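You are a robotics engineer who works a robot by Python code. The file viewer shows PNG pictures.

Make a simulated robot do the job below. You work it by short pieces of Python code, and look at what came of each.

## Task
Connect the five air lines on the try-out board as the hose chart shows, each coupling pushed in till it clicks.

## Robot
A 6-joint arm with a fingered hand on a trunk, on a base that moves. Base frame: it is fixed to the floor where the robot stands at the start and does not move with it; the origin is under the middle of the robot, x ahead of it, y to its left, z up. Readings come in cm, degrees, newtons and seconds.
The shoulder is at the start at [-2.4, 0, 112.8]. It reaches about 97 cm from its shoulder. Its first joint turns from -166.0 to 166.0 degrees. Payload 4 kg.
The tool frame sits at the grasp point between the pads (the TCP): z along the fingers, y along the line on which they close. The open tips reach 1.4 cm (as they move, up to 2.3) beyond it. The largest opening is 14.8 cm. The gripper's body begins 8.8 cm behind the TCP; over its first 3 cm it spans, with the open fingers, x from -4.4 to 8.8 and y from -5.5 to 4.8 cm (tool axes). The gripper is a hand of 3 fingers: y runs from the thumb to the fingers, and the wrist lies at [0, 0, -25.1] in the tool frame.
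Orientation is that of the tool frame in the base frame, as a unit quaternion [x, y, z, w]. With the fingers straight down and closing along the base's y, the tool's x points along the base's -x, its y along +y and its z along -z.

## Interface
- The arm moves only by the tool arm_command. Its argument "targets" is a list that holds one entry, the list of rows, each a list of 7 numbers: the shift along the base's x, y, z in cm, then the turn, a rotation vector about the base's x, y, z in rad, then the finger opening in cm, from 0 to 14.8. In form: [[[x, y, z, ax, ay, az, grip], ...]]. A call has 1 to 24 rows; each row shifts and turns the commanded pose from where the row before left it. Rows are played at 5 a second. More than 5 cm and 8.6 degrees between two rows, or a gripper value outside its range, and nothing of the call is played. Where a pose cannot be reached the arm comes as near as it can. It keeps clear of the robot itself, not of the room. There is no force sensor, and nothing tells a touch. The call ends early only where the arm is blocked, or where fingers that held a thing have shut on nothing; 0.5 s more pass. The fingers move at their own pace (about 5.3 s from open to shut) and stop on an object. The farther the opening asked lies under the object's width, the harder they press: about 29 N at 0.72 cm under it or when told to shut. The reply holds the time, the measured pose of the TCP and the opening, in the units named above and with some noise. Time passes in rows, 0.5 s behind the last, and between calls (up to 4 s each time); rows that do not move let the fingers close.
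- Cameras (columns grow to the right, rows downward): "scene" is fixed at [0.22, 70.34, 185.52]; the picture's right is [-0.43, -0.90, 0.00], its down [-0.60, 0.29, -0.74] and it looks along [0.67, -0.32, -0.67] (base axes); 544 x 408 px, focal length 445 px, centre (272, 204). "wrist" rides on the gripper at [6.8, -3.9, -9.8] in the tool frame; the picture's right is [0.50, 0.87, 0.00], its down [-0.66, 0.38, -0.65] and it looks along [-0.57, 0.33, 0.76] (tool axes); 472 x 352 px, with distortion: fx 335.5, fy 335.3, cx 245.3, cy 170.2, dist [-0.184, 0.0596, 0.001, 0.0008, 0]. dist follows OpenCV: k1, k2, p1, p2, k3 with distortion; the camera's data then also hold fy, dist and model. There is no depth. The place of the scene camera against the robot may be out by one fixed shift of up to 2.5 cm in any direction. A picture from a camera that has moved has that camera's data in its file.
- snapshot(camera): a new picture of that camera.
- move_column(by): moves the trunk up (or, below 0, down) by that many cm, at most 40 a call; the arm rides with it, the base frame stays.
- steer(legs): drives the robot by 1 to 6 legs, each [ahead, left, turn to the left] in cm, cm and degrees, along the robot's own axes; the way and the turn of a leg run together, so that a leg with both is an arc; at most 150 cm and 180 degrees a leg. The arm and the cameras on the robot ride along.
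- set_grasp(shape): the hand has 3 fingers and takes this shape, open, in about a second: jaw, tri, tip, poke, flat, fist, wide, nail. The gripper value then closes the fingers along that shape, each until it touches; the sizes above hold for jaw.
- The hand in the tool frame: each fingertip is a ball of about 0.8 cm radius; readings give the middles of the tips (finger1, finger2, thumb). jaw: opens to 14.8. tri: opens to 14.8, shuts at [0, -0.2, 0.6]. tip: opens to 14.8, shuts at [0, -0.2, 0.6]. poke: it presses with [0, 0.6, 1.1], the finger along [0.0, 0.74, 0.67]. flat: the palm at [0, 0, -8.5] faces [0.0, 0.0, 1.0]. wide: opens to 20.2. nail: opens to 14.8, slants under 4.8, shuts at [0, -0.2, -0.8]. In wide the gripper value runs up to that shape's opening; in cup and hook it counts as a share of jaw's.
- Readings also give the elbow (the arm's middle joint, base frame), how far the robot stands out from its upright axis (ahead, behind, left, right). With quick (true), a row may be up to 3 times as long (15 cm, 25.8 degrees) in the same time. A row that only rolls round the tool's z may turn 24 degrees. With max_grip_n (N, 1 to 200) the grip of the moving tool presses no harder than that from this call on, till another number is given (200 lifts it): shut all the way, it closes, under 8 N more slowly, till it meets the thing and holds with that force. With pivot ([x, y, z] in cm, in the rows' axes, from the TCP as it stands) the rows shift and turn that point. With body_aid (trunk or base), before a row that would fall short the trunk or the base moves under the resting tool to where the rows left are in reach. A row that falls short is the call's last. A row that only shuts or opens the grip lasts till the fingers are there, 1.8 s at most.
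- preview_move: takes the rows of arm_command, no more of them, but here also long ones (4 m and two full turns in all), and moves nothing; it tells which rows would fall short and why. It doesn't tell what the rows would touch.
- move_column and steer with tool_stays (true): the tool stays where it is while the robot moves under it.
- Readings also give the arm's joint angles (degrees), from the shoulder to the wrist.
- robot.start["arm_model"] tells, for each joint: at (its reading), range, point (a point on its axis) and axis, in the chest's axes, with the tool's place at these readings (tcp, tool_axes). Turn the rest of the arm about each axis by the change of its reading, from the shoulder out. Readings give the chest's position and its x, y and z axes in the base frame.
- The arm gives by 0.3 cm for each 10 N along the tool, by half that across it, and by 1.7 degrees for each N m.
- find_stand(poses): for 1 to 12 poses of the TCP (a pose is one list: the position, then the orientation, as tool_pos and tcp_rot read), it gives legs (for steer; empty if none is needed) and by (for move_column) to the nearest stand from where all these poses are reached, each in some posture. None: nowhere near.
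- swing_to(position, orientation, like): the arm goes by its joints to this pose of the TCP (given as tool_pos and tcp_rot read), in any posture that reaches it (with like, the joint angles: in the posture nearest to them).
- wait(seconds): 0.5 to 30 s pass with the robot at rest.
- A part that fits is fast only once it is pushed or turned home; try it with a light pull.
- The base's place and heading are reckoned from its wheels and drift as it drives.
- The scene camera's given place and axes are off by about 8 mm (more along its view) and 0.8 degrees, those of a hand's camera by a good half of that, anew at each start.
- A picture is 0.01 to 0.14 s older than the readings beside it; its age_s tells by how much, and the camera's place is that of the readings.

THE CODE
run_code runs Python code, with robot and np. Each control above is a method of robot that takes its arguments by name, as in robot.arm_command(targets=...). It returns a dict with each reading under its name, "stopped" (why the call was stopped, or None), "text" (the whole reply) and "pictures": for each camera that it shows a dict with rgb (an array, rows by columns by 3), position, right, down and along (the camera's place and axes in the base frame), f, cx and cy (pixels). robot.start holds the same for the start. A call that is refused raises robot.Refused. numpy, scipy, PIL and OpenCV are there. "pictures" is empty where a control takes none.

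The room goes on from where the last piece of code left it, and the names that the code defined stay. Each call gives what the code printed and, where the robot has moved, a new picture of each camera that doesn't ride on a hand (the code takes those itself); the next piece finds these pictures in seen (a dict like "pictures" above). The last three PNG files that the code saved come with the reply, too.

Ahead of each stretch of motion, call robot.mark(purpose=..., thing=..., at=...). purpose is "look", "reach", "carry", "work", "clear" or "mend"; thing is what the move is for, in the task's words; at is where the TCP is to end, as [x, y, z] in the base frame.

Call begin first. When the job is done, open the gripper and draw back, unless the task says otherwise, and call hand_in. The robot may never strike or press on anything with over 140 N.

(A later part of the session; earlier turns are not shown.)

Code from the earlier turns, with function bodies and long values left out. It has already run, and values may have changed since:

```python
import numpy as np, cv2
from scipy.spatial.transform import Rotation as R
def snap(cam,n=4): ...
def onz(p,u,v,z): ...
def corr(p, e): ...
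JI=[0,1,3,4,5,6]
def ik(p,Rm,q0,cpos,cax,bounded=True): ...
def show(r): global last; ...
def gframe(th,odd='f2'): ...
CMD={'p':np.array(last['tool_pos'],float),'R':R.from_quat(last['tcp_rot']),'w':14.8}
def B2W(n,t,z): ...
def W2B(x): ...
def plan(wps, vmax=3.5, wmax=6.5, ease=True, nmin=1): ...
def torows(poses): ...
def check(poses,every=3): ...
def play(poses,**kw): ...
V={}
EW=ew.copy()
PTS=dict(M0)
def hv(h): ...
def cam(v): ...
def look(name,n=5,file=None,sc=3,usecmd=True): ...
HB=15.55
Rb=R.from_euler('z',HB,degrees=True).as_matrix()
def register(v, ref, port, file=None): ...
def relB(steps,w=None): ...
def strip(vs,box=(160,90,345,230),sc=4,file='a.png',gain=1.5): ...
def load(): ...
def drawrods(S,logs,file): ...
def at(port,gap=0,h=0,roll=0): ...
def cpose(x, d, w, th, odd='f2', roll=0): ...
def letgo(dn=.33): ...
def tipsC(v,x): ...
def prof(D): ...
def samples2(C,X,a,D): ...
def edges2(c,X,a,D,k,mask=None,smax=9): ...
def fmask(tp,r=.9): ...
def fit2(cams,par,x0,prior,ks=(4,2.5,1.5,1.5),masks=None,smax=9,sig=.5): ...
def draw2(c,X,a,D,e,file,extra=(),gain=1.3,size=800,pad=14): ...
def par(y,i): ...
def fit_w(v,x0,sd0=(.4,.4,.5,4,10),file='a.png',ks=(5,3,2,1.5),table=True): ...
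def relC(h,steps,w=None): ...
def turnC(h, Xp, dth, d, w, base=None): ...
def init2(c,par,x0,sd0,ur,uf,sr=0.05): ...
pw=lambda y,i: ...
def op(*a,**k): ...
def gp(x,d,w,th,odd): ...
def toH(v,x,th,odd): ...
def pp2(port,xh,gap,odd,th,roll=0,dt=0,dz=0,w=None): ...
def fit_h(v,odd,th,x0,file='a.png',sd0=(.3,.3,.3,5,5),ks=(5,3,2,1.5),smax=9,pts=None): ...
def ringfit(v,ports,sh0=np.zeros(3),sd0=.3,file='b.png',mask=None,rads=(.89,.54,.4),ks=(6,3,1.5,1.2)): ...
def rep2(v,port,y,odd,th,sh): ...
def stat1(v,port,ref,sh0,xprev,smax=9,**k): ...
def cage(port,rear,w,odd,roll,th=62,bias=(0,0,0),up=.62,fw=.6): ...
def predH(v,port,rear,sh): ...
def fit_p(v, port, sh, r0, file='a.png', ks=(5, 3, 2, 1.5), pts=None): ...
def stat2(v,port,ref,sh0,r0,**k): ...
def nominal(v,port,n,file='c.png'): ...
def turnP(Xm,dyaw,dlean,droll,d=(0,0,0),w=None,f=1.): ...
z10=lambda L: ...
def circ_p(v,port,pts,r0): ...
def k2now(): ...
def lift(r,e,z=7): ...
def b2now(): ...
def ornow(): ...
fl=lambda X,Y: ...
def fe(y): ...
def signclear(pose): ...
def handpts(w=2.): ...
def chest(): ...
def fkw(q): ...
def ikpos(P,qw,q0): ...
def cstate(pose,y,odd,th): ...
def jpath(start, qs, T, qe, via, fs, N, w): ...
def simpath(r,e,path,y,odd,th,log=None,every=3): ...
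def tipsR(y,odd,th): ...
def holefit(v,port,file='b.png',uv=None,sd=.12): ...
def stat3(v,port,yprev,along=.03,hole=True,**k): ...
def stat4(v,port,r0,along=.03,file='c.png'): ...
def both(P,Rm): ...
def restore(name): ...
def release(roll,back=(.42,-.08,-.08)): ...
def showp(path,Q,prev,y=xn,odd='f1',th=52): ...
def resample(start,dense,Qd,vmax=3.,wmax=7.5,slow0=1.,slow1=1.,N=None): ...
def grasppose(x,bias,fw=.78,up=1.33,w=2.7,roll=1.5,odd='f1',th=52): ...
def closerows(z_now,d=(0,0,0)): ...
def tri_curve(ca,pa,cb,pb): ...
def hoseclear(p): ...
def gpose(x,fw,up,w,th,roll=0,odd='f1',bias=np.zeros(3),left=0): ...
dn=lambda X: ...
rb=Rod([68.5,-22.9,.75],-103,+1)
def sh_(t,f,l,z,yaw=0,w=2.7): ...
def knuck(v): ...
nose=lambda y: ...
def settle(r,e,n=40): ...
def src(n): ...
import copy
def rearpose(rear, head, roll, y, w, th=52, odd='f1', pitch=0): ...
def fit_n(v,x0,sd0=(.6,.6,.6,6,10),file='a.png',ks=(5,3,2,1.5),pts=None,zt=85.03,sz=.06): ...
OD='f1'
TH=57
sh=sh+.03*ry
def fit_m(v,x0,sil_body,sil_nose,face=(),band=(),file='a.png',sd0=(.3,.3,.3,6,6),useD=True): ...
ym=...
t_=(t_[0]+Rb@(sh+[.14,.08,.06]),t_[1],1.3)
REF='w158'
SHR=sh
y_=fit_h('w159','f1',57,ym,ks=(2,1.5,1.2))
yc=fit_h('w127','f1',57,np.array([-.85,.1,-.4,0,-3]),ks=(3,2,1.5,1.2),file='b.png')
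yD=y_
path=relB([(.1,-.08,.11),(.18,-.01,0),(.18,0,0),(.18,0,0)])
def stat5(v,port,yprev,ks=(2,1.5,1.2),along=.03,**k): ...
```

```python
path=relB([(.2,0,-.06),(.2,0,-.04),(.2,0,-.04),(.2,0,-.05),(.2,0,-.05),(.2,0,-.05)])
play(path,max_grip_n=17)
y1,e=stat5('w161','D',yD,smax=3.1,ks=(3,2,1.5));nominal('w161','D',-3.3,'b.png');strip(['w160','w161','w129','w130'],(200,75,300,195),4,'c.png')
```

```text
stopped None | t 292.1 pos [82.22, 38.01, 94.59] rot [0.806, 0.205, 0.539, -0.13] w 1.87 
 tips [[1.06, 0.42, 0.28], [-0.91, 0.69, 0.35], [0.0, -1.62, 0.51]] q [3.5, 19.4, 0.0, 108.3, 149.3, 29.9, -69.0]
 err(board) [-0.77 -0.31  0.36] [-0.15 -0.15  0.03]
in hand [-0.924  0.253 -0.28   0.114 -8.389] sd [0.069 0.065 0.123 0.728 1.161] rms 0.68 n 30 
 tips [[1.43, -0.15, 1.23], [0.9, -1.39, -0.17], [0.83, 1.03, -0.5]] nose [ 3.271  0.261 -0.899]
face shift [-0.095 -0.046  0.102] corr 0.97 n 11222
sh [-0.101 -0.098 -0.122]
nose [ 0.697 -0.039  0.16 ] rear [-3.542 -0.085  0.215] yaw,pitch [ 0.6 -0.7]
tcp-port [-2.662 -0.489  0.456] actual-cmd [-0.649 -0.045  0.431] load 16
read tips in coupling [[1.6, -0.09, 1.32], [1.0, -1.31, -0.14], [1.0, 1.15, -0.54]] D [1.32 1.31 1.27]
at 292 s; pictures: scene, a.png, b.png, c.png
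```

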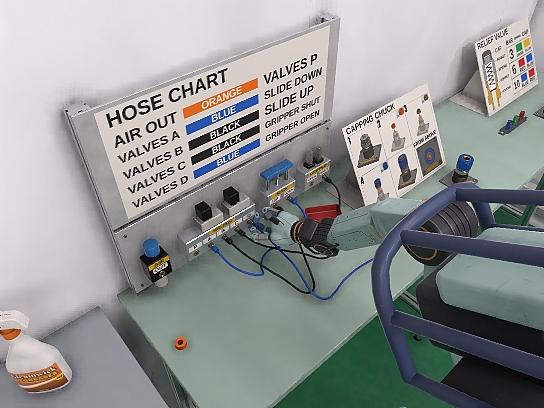

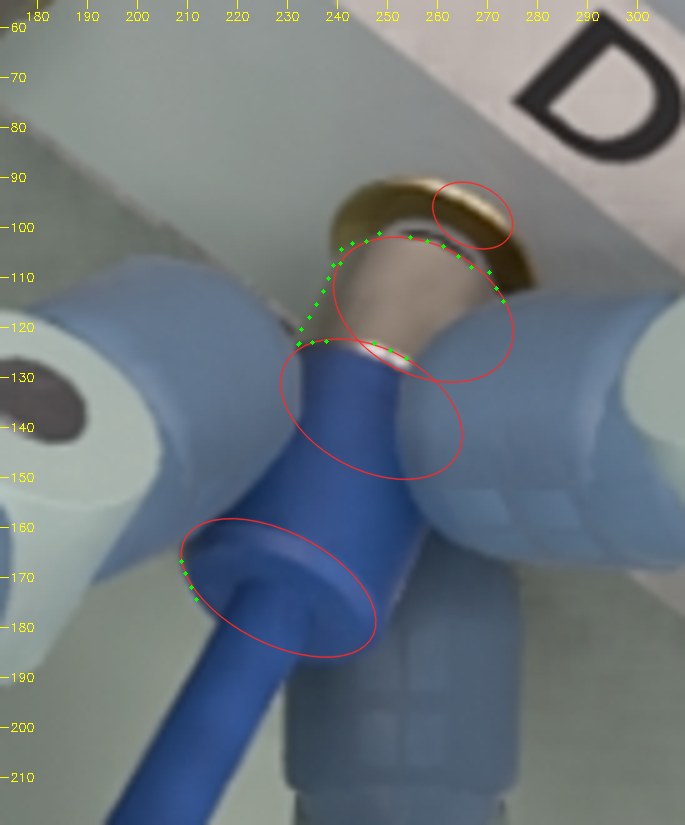

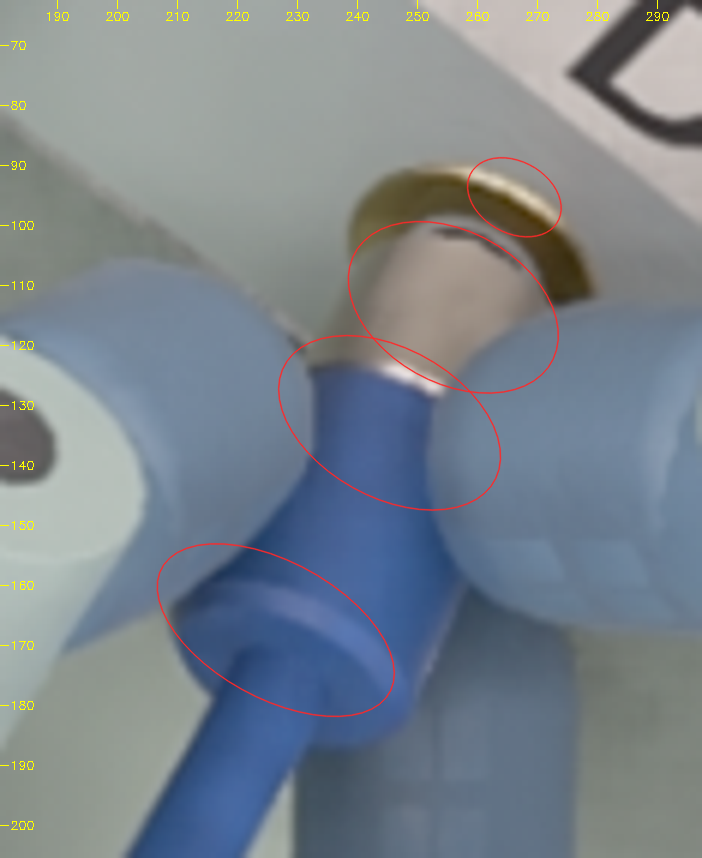

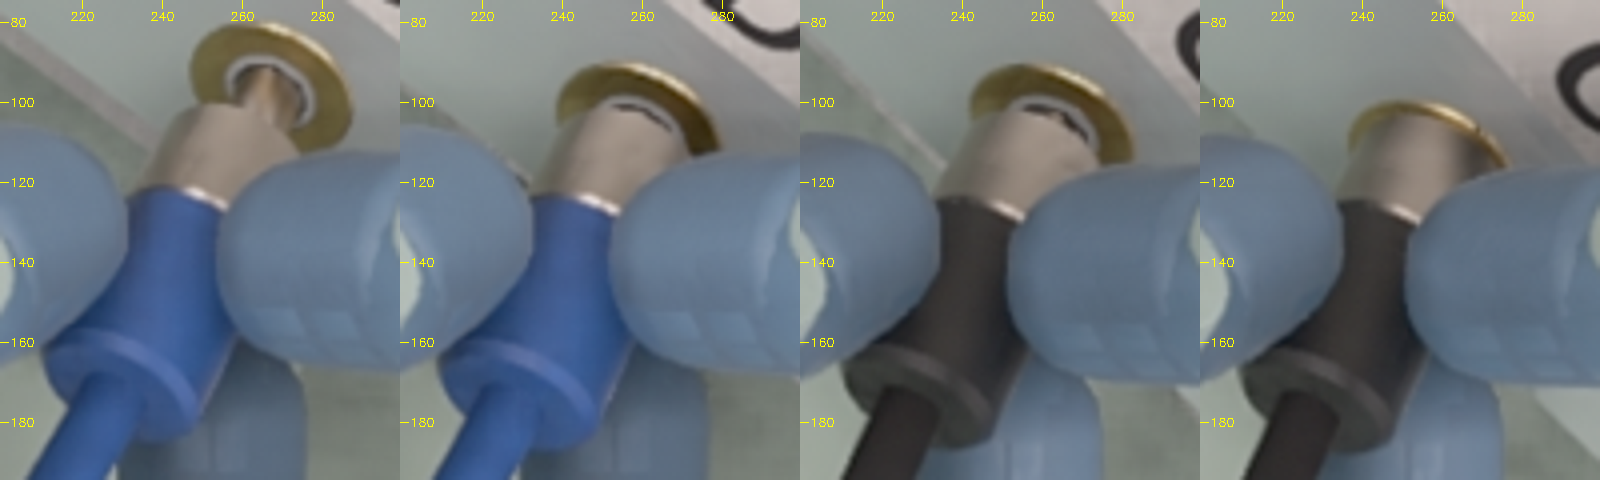

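```python
path=relB([(.19,.02,-.07),(.19,.01,-.05),(.19,.01,-.04),(.19,0,-.03)])
play(path,max_grip_n=20)
y1,e=stat5('w162','D',y1,smax=3.1,ks=(3,2,1.5));nominal('w162','D',-3.0,'b.png');strip(['w161','w162','w129','w130'],(200,75,300,195),4,'c.png')
```

```text
stopped None | t 293.3 pos [82.61, 38.36, 94.49] rot [0.805, 0.206, 0.541, -0.131] w 1.91 
 tips [[0.88, 0.44, 0.19], [-0.83, 0.54, 0.41], [0.0, -1.62, 0.51]] q [3.3, 20.2, 0.0, 107.2, 149.3, 29.6, -68.8]
 err(board) [-1.06 -0.11  0.45] [-0.13 -0.4   0.18]
in hand [-1.061  0.285 -0.244  2.542 -4.441] sd [0.046 0.05  0.084 0.727 1.045] rms 0.71 n 32 
 tips [[1.48, -0.35, 1.15], [0.97, -1.36, -0.21], [0.97, 1.01, -0.62]] nose [ 3.162  0.472 -0.572]
face shift [-0.108  0.036  0.08 ] corr 0.97 n 10233
sh [-0.115 -0.017 -0.147]
nose [1.035 0.052 0.531] rear [-3.194 -0.027  0.227] yaw,pitch [1.1 4.1]
tcp-port [-2.173 -0.45   0.442] actual-cmd [-0.92  -0.046  0.606] load 24
read tips in coupling [[1.66, -0.3, 1.1], [1.13, -1.22, -0.27], [1.15, 1.07, -0.63]] D [1.14 1.25 1.24]
at 293 s; pictures: scene, a.png, b.png, c.png
```

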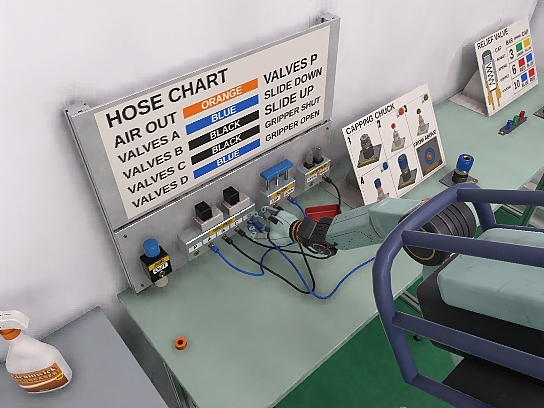

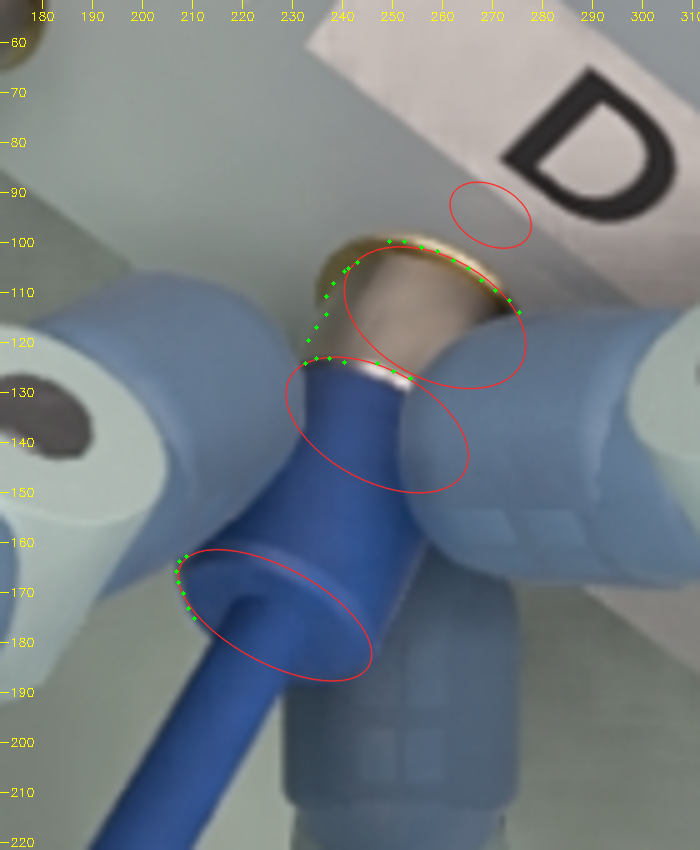

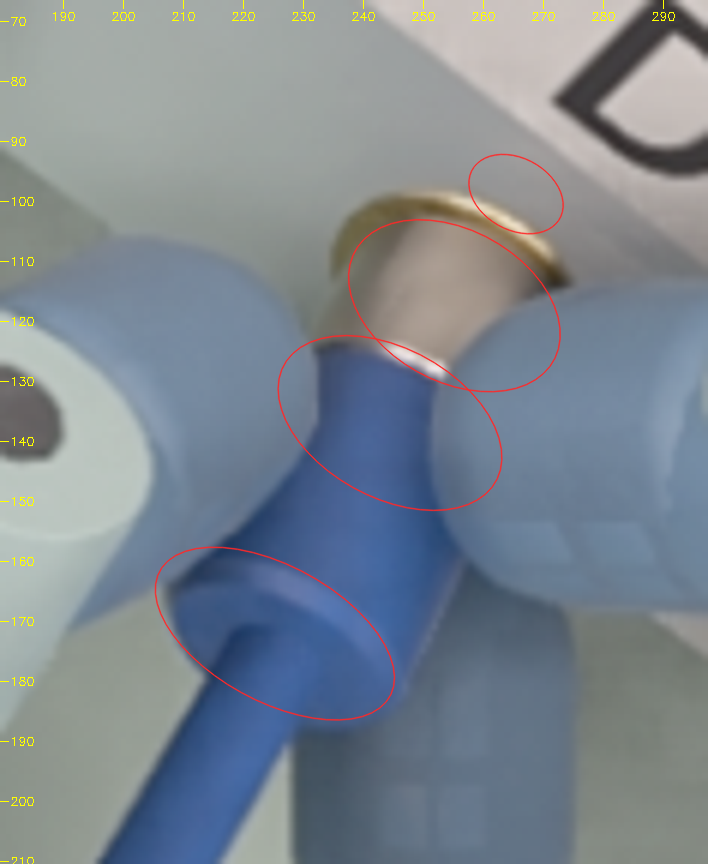

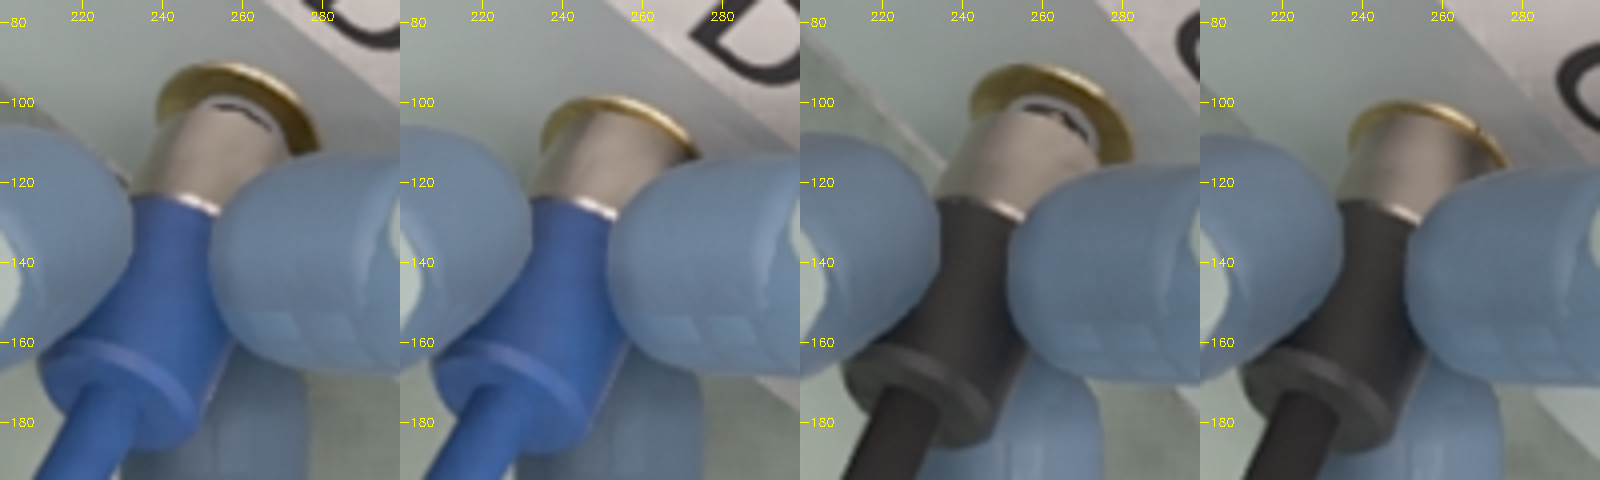

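```python
path=relB([(-.35,0,.15),(-.35,0,.15),(-.3,0,.12),(-.25,0,.1),(-.2,0,.05)])
robot.mark(purpose='work',thing='light pull on the coupling in VALVES D',at=path[-1][0].round(1).tolist())
play(path)
y1,e=stat5('w163','D',yD,smax=3.1,ks=(3,2,1.5));strip(['w162','w163','w130','w131'],(215,85,295,155),5,'c.png')
```

```text
stopped None | t 294.6 pos [82.43, 38.43, 94.63] rot [0.807, 0.204, 0.539, -0.13] w 1.79 
 tips [[0.96, 0.49, 0.31], [-0.76, 0.87, 0.44], [0.0, -1.46, 0.51]] q [3.3, 19.1, 0.0, 108.3, 149.6, 29.4, -69.0]
 err(board) [0.24 0.   0.02] [-0.09 -0.09 -0.08]
in hand [-0.662 -0.076 -0.588  5.929 -2.661] sd [0.054 0.053 0.095 0.823 1.173] rms 0.81 n 29 
 tips [[1.29, -0.15, 1.38], [0.56, -1.13, 0.17], [0.69, 1.24, -0.24]] nose [ 3.551  0.362 -0.785]
face shift [-0.036  0.014  0.091] corr 0.97 n 10382
sh [-0.074 -0.032 -0.103]
nose [1.245 0.065 0.404] rear [-2.959 -0.163 -0.098] yaw,pitch [3.1 6.8]
tcp-port [-2.378 -0.398  0.532] actual-cmd [0.325 0.006 0.127] load -10
read tips in coupling [[1.45, -0.02, 1.39], [0.79, -1.15, 0.2], [0.84, 1.26, -0.26]] D [1.39 1.16 1.29]
at 295 s; pictures: scene, a.png, c.png
```

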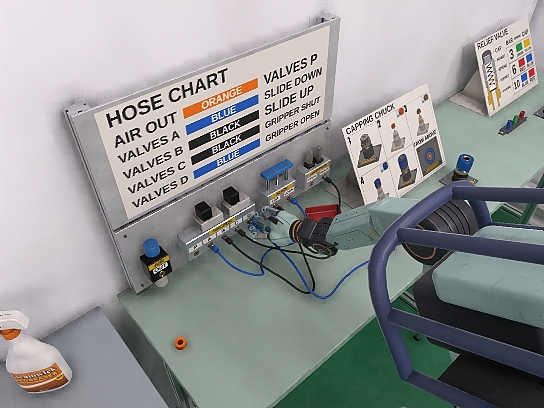

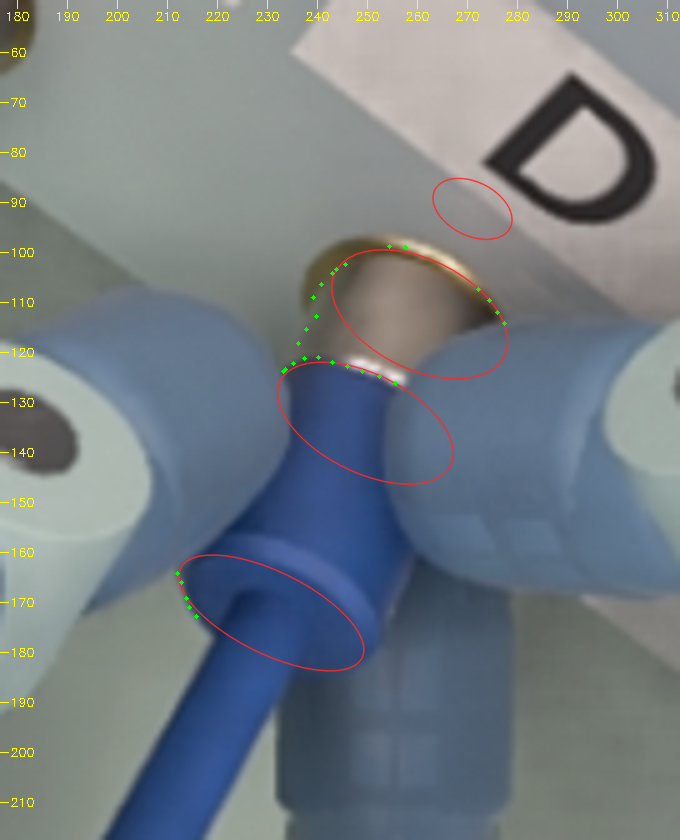

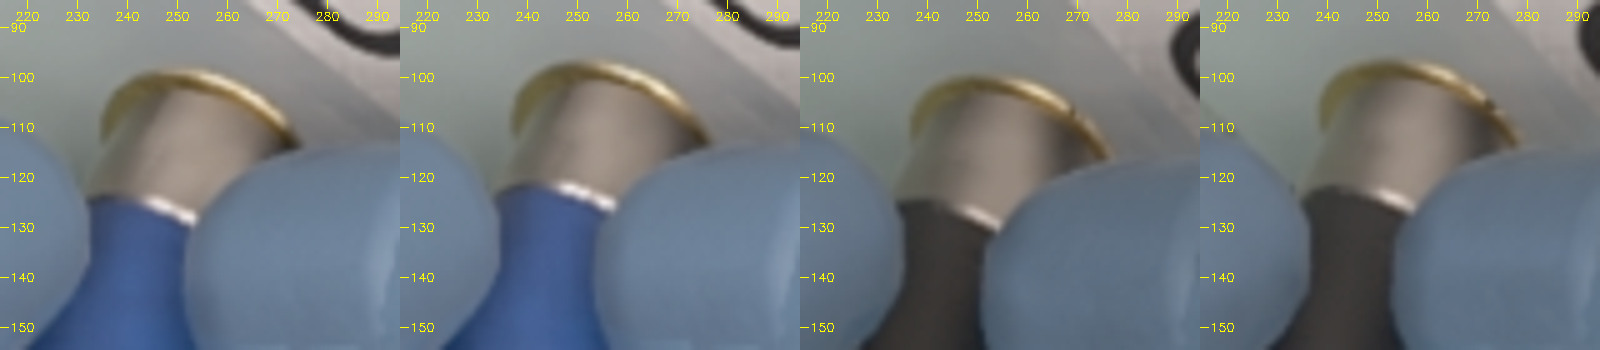

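```python
def relrows(roll,back=(.36,0,-.05)):
    up=np.array([0,-np.sin(np.radians(roll)),np.cos(np.radians(roll))]);p=CMD['p']+Rb@np.array(back);n_=np.array([1.,0,0])
    return [(p,CMD['R'],1.8),(p,CMD['R'],2.8),(p+Rb@(-.6*n_+.25*up),CMD['R'],2.8),(p+Rb@(-1.6*n_+1.2*up),CMD['R'],3.1)]
first=relrows(27)
xN=np.r_[B2W(63.3,-12.,85.8),HB-98,0]
t_=cpose(xN,[.3,0,2.6],3.1,52,'f1');T=(t_[0],R.from_matrix(t_[1]),3.1)
cpos,cax=chest();qs,_=ik(first[-1][0],first[-1][1].as_matrix(),np.array(last['joint angles'])[JI],cpos,cax);qq=both(T[0],t_[1]);print(W2B(T[0]),qs,qq);qe=qq[1]
cur=first[-1]
dense,Qd=jpath(cur,qs,T,qe,[(84,11,99),(74,0,100),(65,-10.5,95)],[(.2,.08),(.5,.5),(.8,.92)],100,3.1)
path,Q=resample(cur,dense,Qd,3.8,7.8,1.8,1.)
showp(path,Q,cur);path=first+path;print(len(path))
print(robot.preview_move(targets=[torows(path[:24])])['text'][:100])
```

```text
[ 63.249 -12.364  89.299] [  3.982  16.428 111.066 147.991  29.846 -67.708] (array([   7.,   18.,  110.,  -61.,   62., -167.]), array([  7.,  18., 110., 119., -62.,  13.]))
[86.5 14.  96.2] [-7. 11. 28.] [  5.  13. 113. 148.  29. -67.] sign 25.7 zmin 93.4 step 2.1 1.2
[84.3 12.3 97.8] [-10.   8.  28.] [  6.   9. 116. 146.  24. -63.] sign 24.8 zmin 95.2 step 3.2 4.1
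[81.8 10.  98.4] [-15.   4.  28.] [  7.   4. 118. 144.  18. -57.] sign 23.9 zmin 96.2 step 3.5 6.8
[79.7  7.8 98.8] [-21.  -1.  28.] [  8.   1. 119. 142.  10. -50.] sign 22.3 zmin 96.8 step 3.0 7.4
[77.9  5.8 99. ] [-28.  -4.  27.] [  8.  -1. 119. 139.   3. -44.] sign 20.9 zmin 97.1 step 2.8 7.4
[76.3  3.9 99.2] [-34.  -8.  26.] [  8.  -3. 119. 137.  -5. -37.] sign 19.6 zmin 97.3 step 2.6 7.4
[74.6  2.  99.3] [-42. -10.  24.] [  8.  -4. 118. 135. -12. -31.] sign 18.1 zmin 97.4 step 2.6 7.4
[73.   0.2 99.2] [-49. -11.  23.] [  8.  -4. 118. 133. -19. -25.] sign 17.0 zmin 97.5 step 2.5 7.4
[71.5 -1.7 98.9] [-56. -12.  20.] [  8.  -4. 117. 131. -25. -19.] sign 16.0 zmin 97.2 step 2.5 7.4
[70.1 -3.4 98.3] [-64. -13.  18.] [  7.  -3. 116. 128. -32. -13.] sign 15.2 zmin 96.7 step 2.4 7.4
[68.7 -5.2 97.5] [-71. -12.  15.] [  7.  -1. 115. 127. -38.  -8.] sign 14.8 zmin 96.0 step 2.4 7.4
[67.4 -6.8 96.6] [-79. -10.  12.] [  7.   1. 114. 125. -44.  -3.] sign 14.5 zmin 95.1 step 2.4 7.4
[66.1 -8.5 95.4] [-86.  -8.  10.] [  7.   4. 113. 123. -50.   3.] sign 13.6 zmin 94.1 step 2.4 7.4
[ 64.9 -10.   93.6] [-92.  -5.   7.] [  7.   8. 112. 121. -56.   8.] sign 12.8 zmin 92.4 step 2.6 7.4
[ 63.9 -11.1  91.3] [-97.  -2.   4.] [  7.  13. 111. 120. -60.  11.] sign 11.7 zmin 90.1 step 2.7 6.1
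[ 63.5 -11.6  89.5] [-98.  -0.   2.] [  7.  16. 110. 119. -62.  13.] sign 11.0 zmin 88.5 step 1.8 3.0
[ 63.3 -11.7  88.3] [-98.  -0.   0.] [  7.  18. 110. 119. -62.  13.] sign 10.7 zmin 87.3 step 1.2 1.6
21
every row is in reach
fingertips at the last pose, as now bent (base frame): [[64.2, 4.1, 89.9], [63
at 295 s; pictures: scene
```

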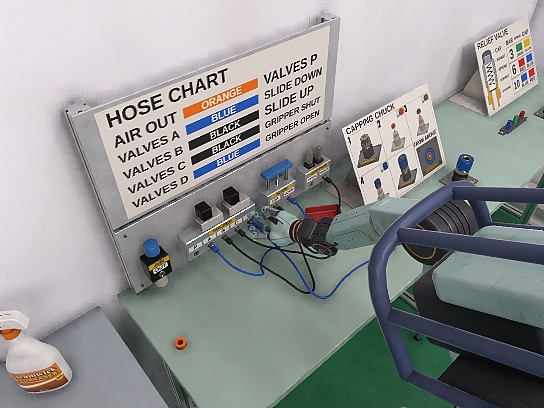

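```python
robot.mark(purpose='clear',thing='coupling in VALVES D',at=path[3][0].round(1).tolist())
play(path[:4]);look('w164',usecmd=False,file='c.png')
robot.mark(purpose='reach',thing='free coupling of the second blue air line',at=path[-1][0].round(1).tolist())
play(path[4:]);print(load())
look('w165',file='b.png',usecmd=False)
```

```text
stopped None | t 296.2 pos [80.94, 37.39, 95.64] rot [0.808, 0.206, 0.537, -0.13] w 3.0 
 tips [[1.97, 1.2, 0.61], [-1.98, 1.17, 0.61], [0.04, -2.26, 0.61]] q [4.2, 16.3, 0.0, 111.1, 147.6, 29.7, -67.6]
 err(board) [-0.24 -0.06  0.01] [-0.21  0.17  0.11]
stopped None | t 299.9 pos [63.99, 5.02, 89.24] rot [0.808, -0.396, 0.243, 0.363] w 2.99 
 tips [[1.97, 1.2, 0.61], [-1.98, 1.17, 0.61], [0.04, -2.26, 0.61]] q [6.9, 17.7, 0.0, 110.2, 118.9, -61.6, 12.4]
 err(board) [-0.26  0.05 -0.06] [0.22 0.04 0.2 ]
0
at 300 s; pictures: scene, c.png, b.png
```

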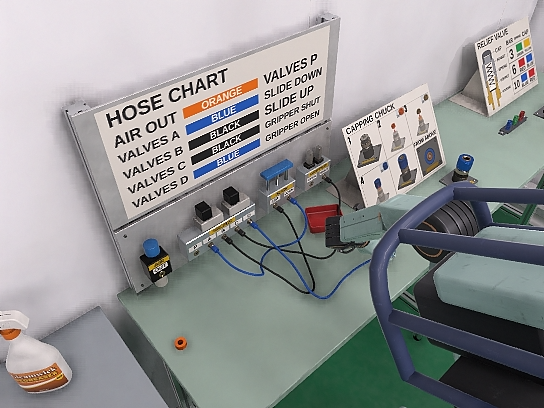

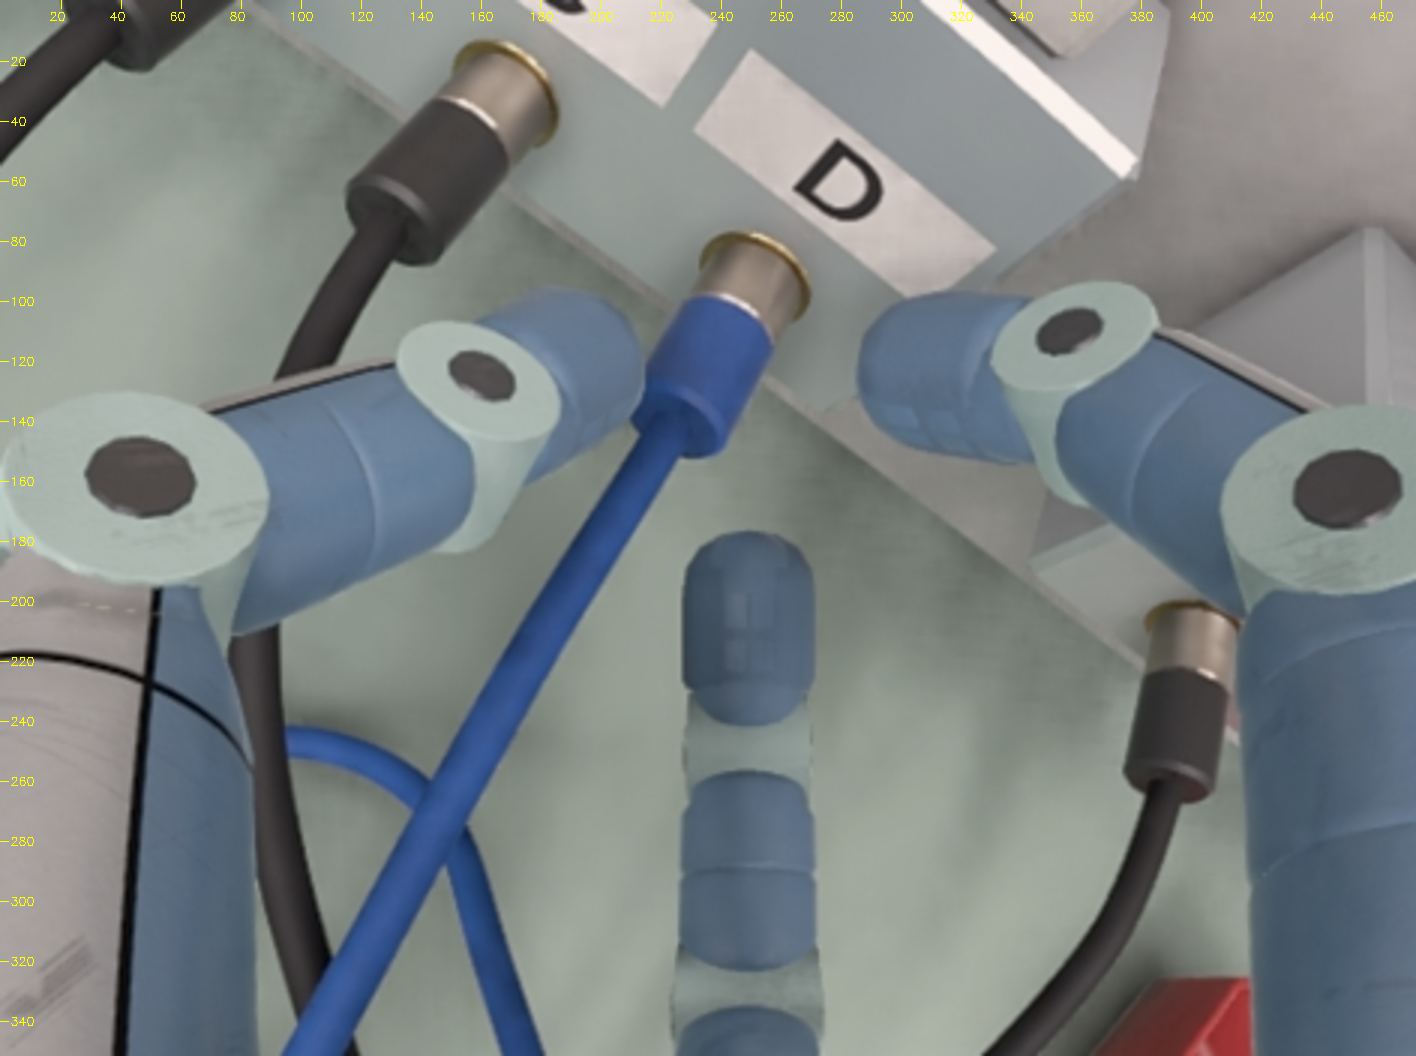

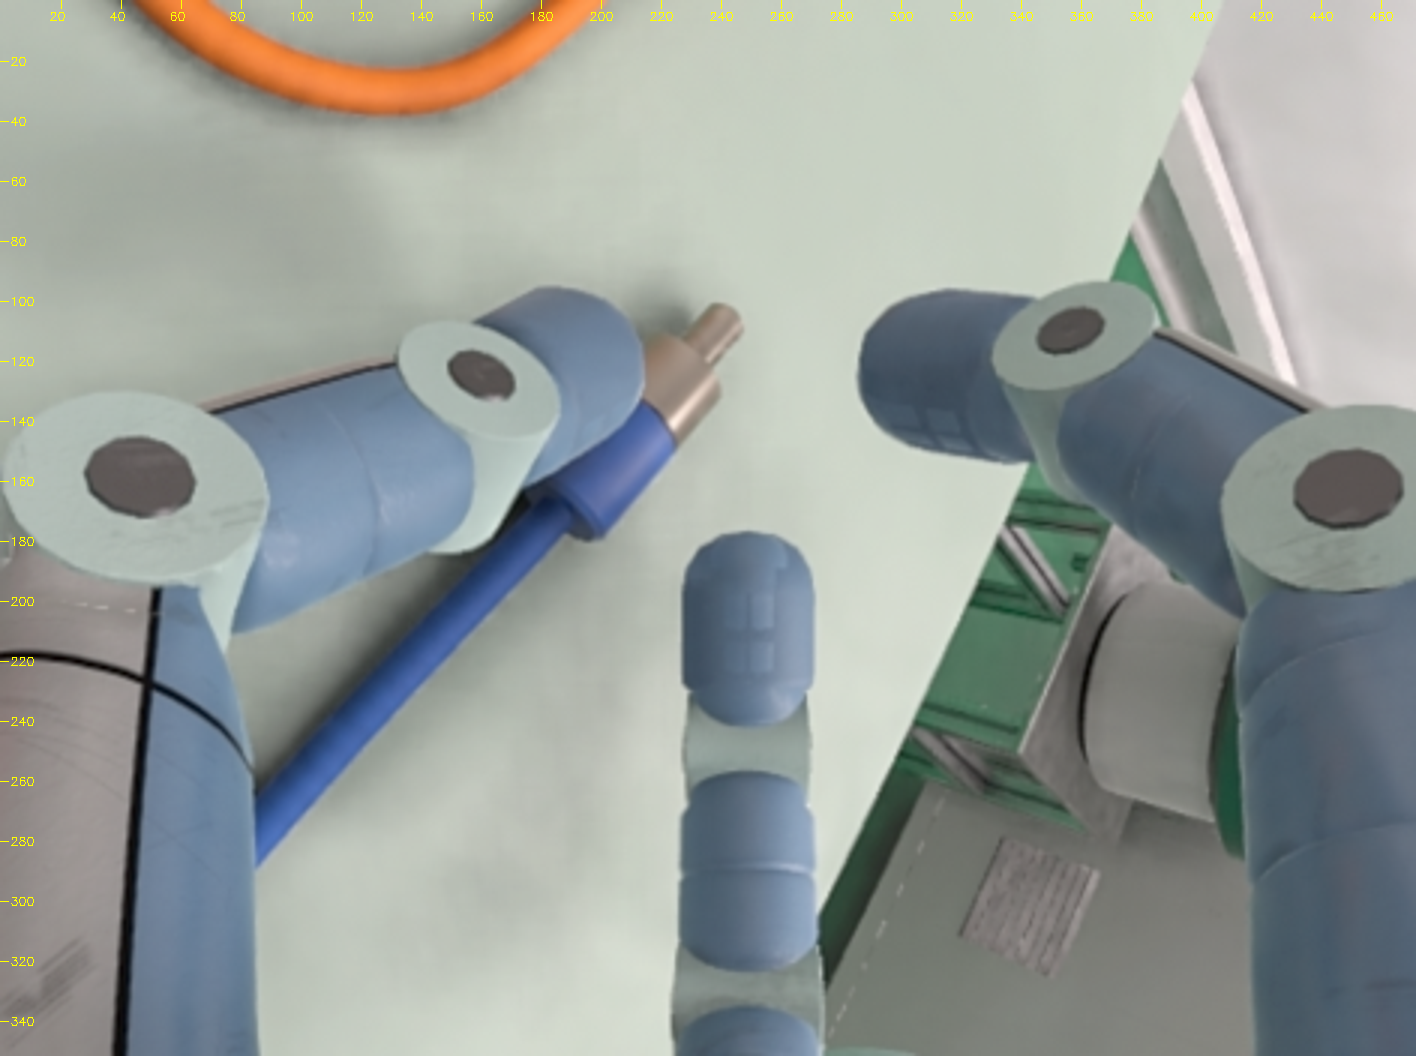

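```python
c=cam('w165');x0=init2(c,pw,np.r_[B2W(63.3,-11.5,85.8),HB-99,0],np.array([1,1,.03,8,1]),(189,169),(226,124))
xN=fit_w('w165',x0,sd0=(.4,.4,.3,4,3));print(xN[3]-HB)
print([W2B(onz(c,*uv,85.32)).round(1).tolist() for uv in ((55,2),(90,22),(130,30),(165,21),(190,2))])
S=snap('scene',5)
r=copy.deepcopy(rb);lg=[r.pts()[0]];print(r.end(1)[0],r.head(1))
r.carry(1,[(63.5,-11.5,3,-98,0),(66,-11.5,8,-85,-10),(72,-11,12,-60,-25),(79,-10.5,12,-28,-35),(85,-9.6,10.5,-5,-35),at('OPEN',1,0,-35),at('OPEN',-1,0,-35),at('OPEN',-1,0,-20),at('OPEN',-1,0,-45)],lg)
drawrods(S,lg[:7],'b.png');print(lg[6].round(1)[::2])
```

```text
coupling [ 62.847 -11.471  85.81 ] heading,pitch [-84.3  -0.1] sd [0.031 0.026 0.052 0.359 0.531] rms 0.56 n 67
-99.80668067162193
[[70.5, -13.1, 85.3], [69.3, -13.5, 85.3], [68.0, -14.4, 85.3], [67.2, -15.8, 85.3], [67.0, -17.4, 85.3]]
[ 62.627 -12.377   0.701] -97.76045190831015
[ 63.5 -11.5   3.  -98.    0. ] F [-0.2   0.14 -0.41] M roll,pitch,yaw [ 0.2 -0.4 -0.2] max [0.2 0.4 0.3] | far [89. 15.  9.] 0
[ 66.  -11.5   8.  -85.  -10. ] F [-0.2   0.29 -0.5 ] M roll,pitch,yaw [ 0.5 -1.9 -1.3] max [0.5 1.9 1.3] | far [89. 15.  9.] 0
[ 72. -11.  12. -60. -25.] F [-0.11  0.48 -0.46] M roll,pitch,yaw [ 0.6 -2.  -3. ] max [0.6 2.2 3. ] | far [89. 15.  9.] 0
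[ 79.  -10.5  12.  -28.  -35. ] F [ 0.    0.61 -0.32] M roll,pitch,yaw [ 0.6 -0.8 -4.6] max [0.6 1.9 4.6] | far [89. 15.  9.] 0
[ 85.   -9.6  10.5  -5.  -35. ] F [ 0.07  0.61 -0.28] M roll,pitch,yaw [ 0.6 -0.2 -5.3] max [0.6 0.7 5.3] | far [89. 15.  9.] 0
[ 87.151  -9.472   9.177   0.    -35.   ] F [ 0.06  0.61 -0.25] M roll,pitch,yaw [ 0.6  0.1 -5.3] max [0.6 0.1 5.3] | far [89. 15.  9.] 0
[ 89.151  -9.472   9.177   0.    -35.   ] F [ 0.    0.62 -0.26] M roll,pitch,yaw [ 0.6 -0.1 -4.9] max [0.6 0.1 5.1] | far [89. 15.  9.] 0
[ 89.151  -9.472   9.177   0.    -20.   ] F [ 0.01  0.53 -0.42] M roll,pitch,yaw [ 0.4 -1.3 -4.8] max [0.6 1.3 4.9] | far [89. 15.  9.] 0
[ 89.151  -9.472   9.177   0.    -45.   ] F [ 0.    0.65 -0.15] M roll,pitch,yaw [ 0.8  0.8 -4.8] max [0.8 0.9 4.9] | far [89. 15.  9.] 0
[[91.9 15.3  9.2]
 [86.9 15.   8.9]
 [82.6 13.7  7.8]
 [78.7 11.9  6.3]
 [74.9 10.   4.6]
 [71.   8.4  2.7]
 [67.4  6.5  0.8]
 [67.2  2.1  0.4]
 [70.4 -0.5  2.2]
 [73.8 -2.8  4.1]
 [77.2 -5.2  6. ]
 [80.8 -7.5  7.7]
 [84.9 -9.1  8.9]
 [90.  -9.5  9.2]]
at 300 s; pictures: scene, a.png, b.png
```

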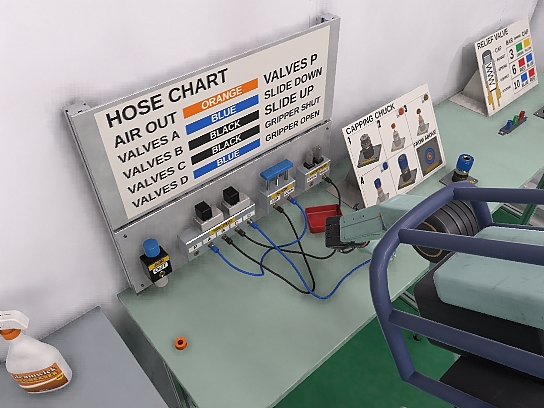

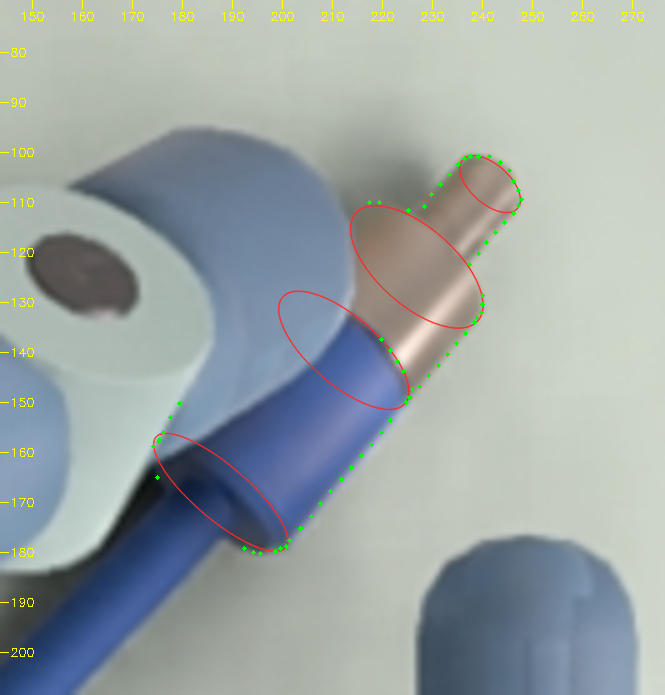

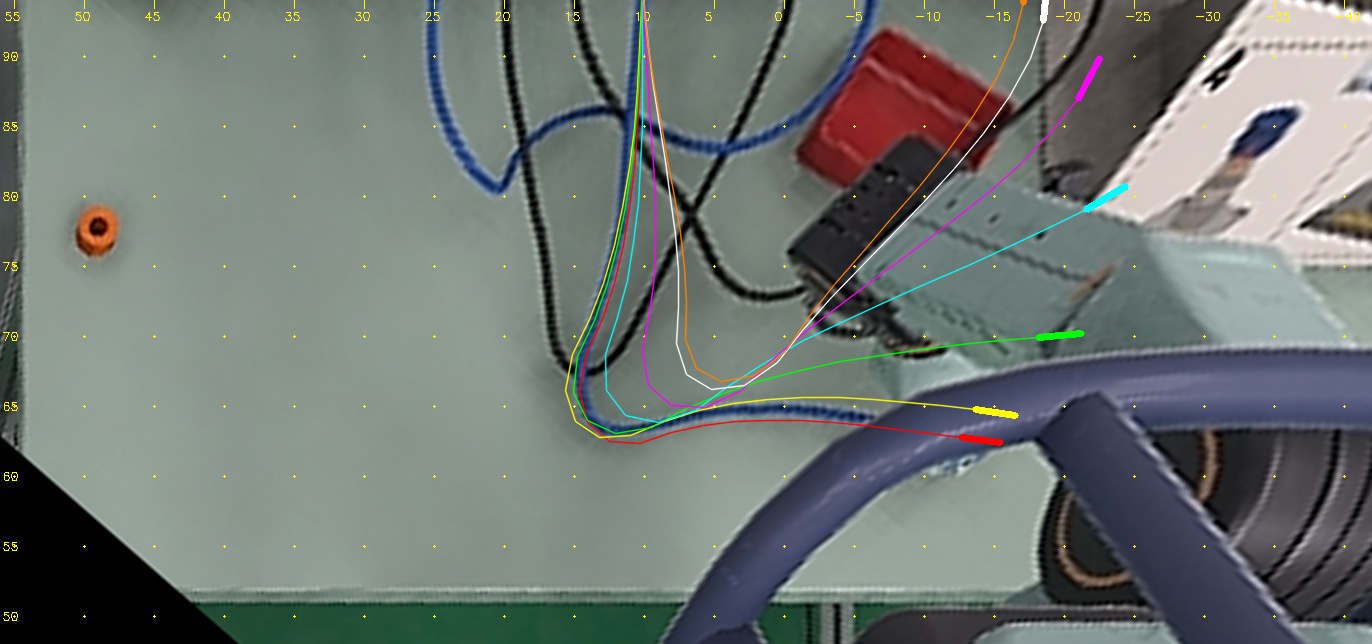

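```python
print(W2B(V['w165']['P']-CMD['p']))
g=grasppose(xN,Rb@[.14,.0,-.02])
robot.mark(purpose='reach',thing='free coupling of the second blue air line',at=g[0].round(1).tolist())
play(plan([(g[0]+[0,0,.9],g[1],2.7),g],vmax=1.0));print(load())
look('w166',file='b.png',usecmd=False);xN2=fit_w('w166',xN,sd0=(.3,.3,.3,3,3),ks=(4,2.5,1.5));print(toH('w166',xN2,52,'f1'));tipsC('w166',xN2)
strip(['w119','w166','w120'],(180,90,320,220),3,'c.png')
```

```text
[-0.265  0.096 -0.054]
stopped None | t 301.1 pos [63.74, 5.06, 87.21] rot [0.798, -0.413, 0.248, 0.361] w 2.75 
 tips [[1.74, 1.1, 0.52], [-1.8, 1.05, 0.6], [-0.03, -2.11, 0.61]] q [6.8, 19.9, 0.0, 111.1, 117.7, -60.8, 17.8]
 err(board) [-0.09  0.03  0.13] [0.05 0.03 0.24]
1
coupling [ 63.017 -11.457  85.902] heading,pitch [-84.2  -0.6] sd [0.025 0.023 0.037 0.281 0.356] rms 0.63 n 80
[-0.822  0.098 -1.271 -0.101 -0.538]
tips in coupling [[2.64, -0.34, 2.61], [0.79, -2.07, 0.1], [0.74, 1.55, 0.09]] z [3.46 0.96 0.96]
at 301 s; pictures: scene, b.png, a.png, c.png
```

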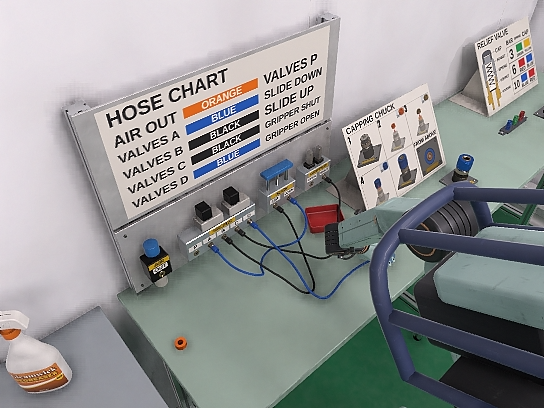

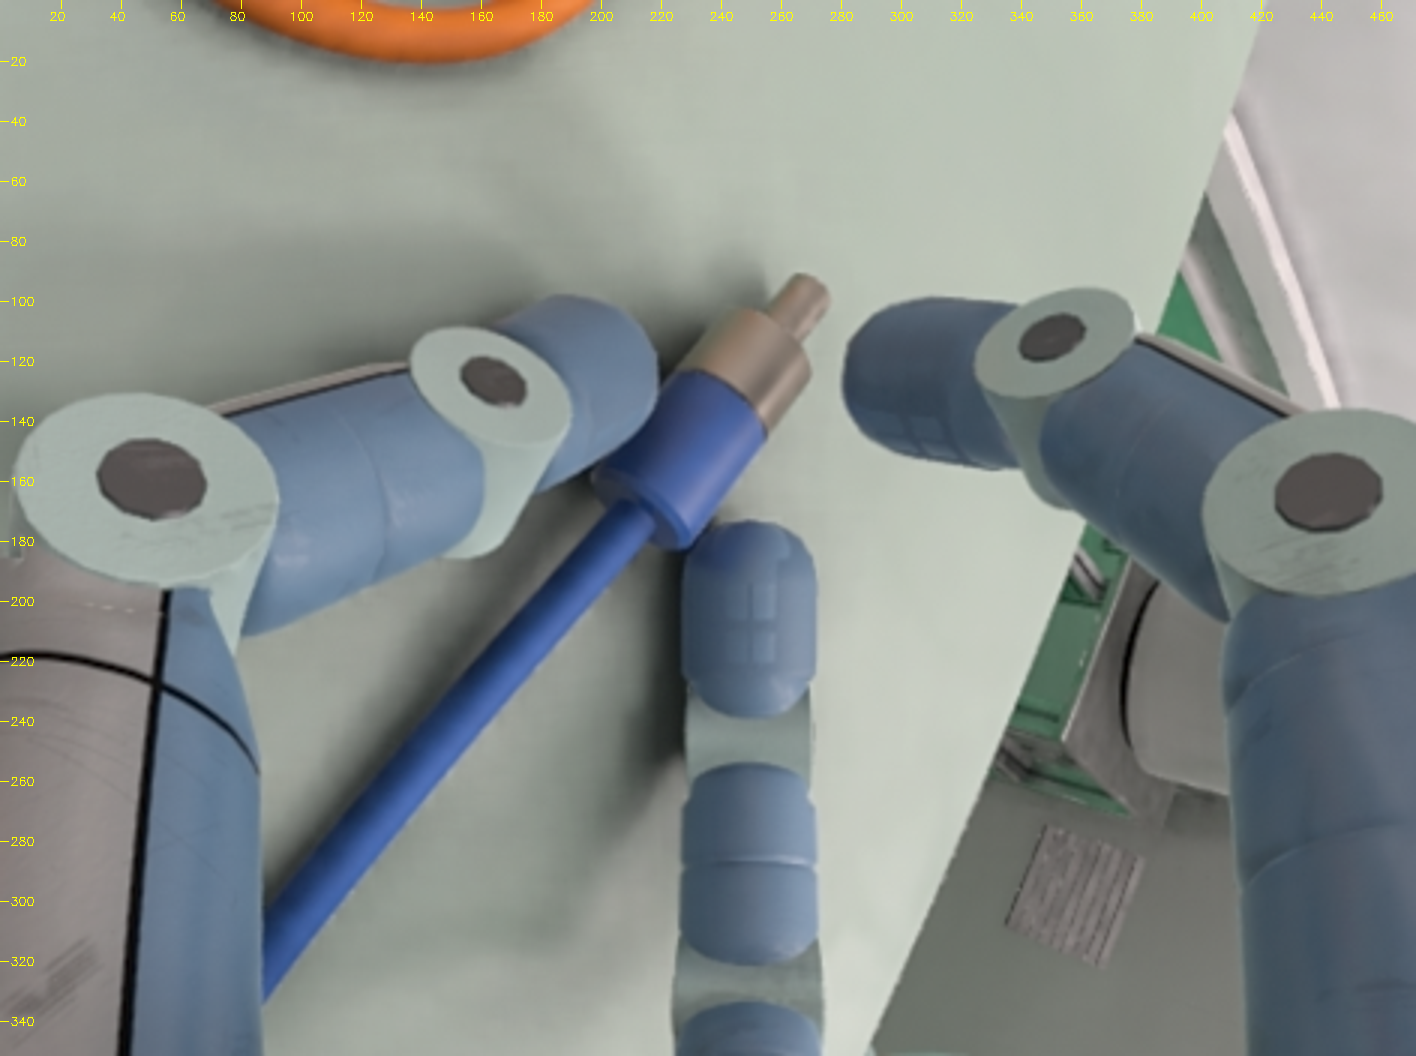

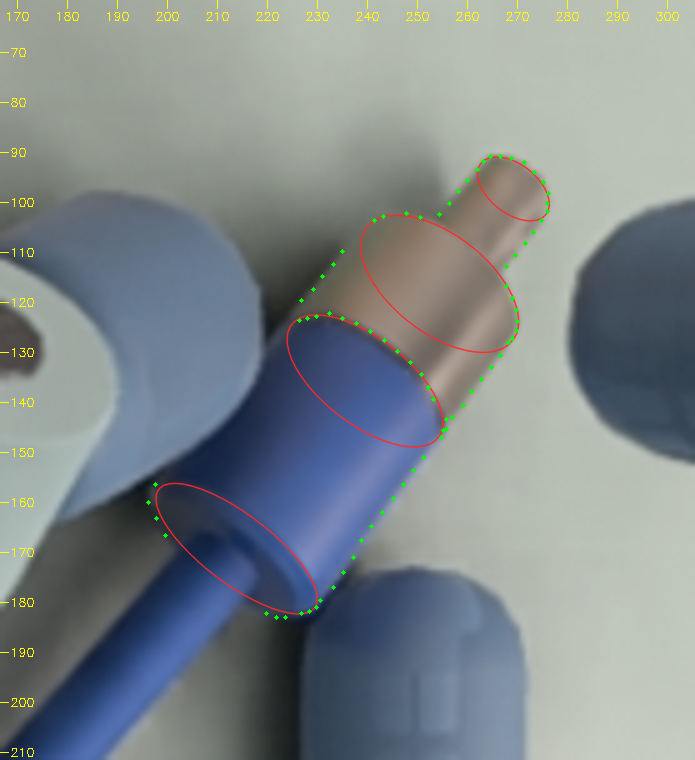

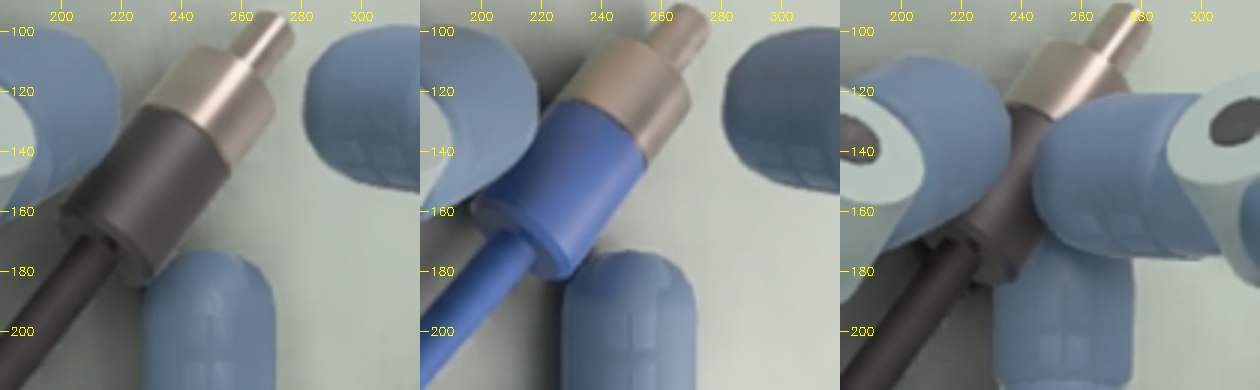

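```python
print(toH('w119',fit_w('w119',np.r_[V['w119']['P']+V['w119']['Q'].apply(gframe(52,'f1')@[-.82,.1,-1.3]),np.degrees(np.arctan2(*V['w119']['Q'].apply(gframe(52,'f1')[:,0])[1::-1])),0],sd0=(.3,.3,.3,3,3)),52,'f1'),V['w119']['cmd']['p'][2],V['w120']['cmd']['p'][2],V['w119']['P'][2],CMD['p'][2],V['w166']['P'][2])
d=hv(xN2[3]+90)*.08
play(closerows(87.12,d),max_grip_n=10);print(load())
look('w167',file='b.png',usecmd=False);TH=52
yN=fit_h('w167','f1',52,np.array([-.8,.05,-1.0,0,0]),ks=(4,2.5,1.5));tipsR(yN,'f1',52)
strip(['w166','w167','w120'],(180,90,320,220),3,'c.png')
```

```text
coupling [60.342 10.747 85.784] heading,pitch [123.    0.5] sd [0.01  0.027 0.032 0.242 0.34 ] rms 0.61 n 88
[-0.816 -0.007 -1.345 -0.554  0.704] 87.02 86.66 87.12571989317797 87.08 87.16979541714036
stopped None | t 302.8 pos [63.78, 5.1, 86.7] rot [0.798, -0.413, 0.248, 0.361] w 1.91 
 tips [[0.57, 0.34, 0.06], [-1.01, 0.79, 0.46], [-0.03, -1.5, 0.49]] q [6.7, 20.3, 0.0, 111.1, 117.5, -60.6, 18.2]
 err(board) [-0.12  0.07 -0.03] [0.05 0.03 0.24]
0
in hand [-0.793  0.104 -0.886  0.6   -0.641] sd [0.027 0.035 0.048 0.34  0.439] rms 0.36 n 44 
 tips [[1.34, -0.18, 1.37], [0.91, -1.46, 0.3], [0.79, 1.06, 0.03]] nose [ 3.447  0.148 -0.934]
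read tips in coupling [[1.23, -0.13, 1.39], [0.84, -1.3, 0.23], [0.71, 1.17, -0.02]] D [1.39 1.32 1.17]
at 303 s; pictures: scene, b.png, a.png, c.png
```

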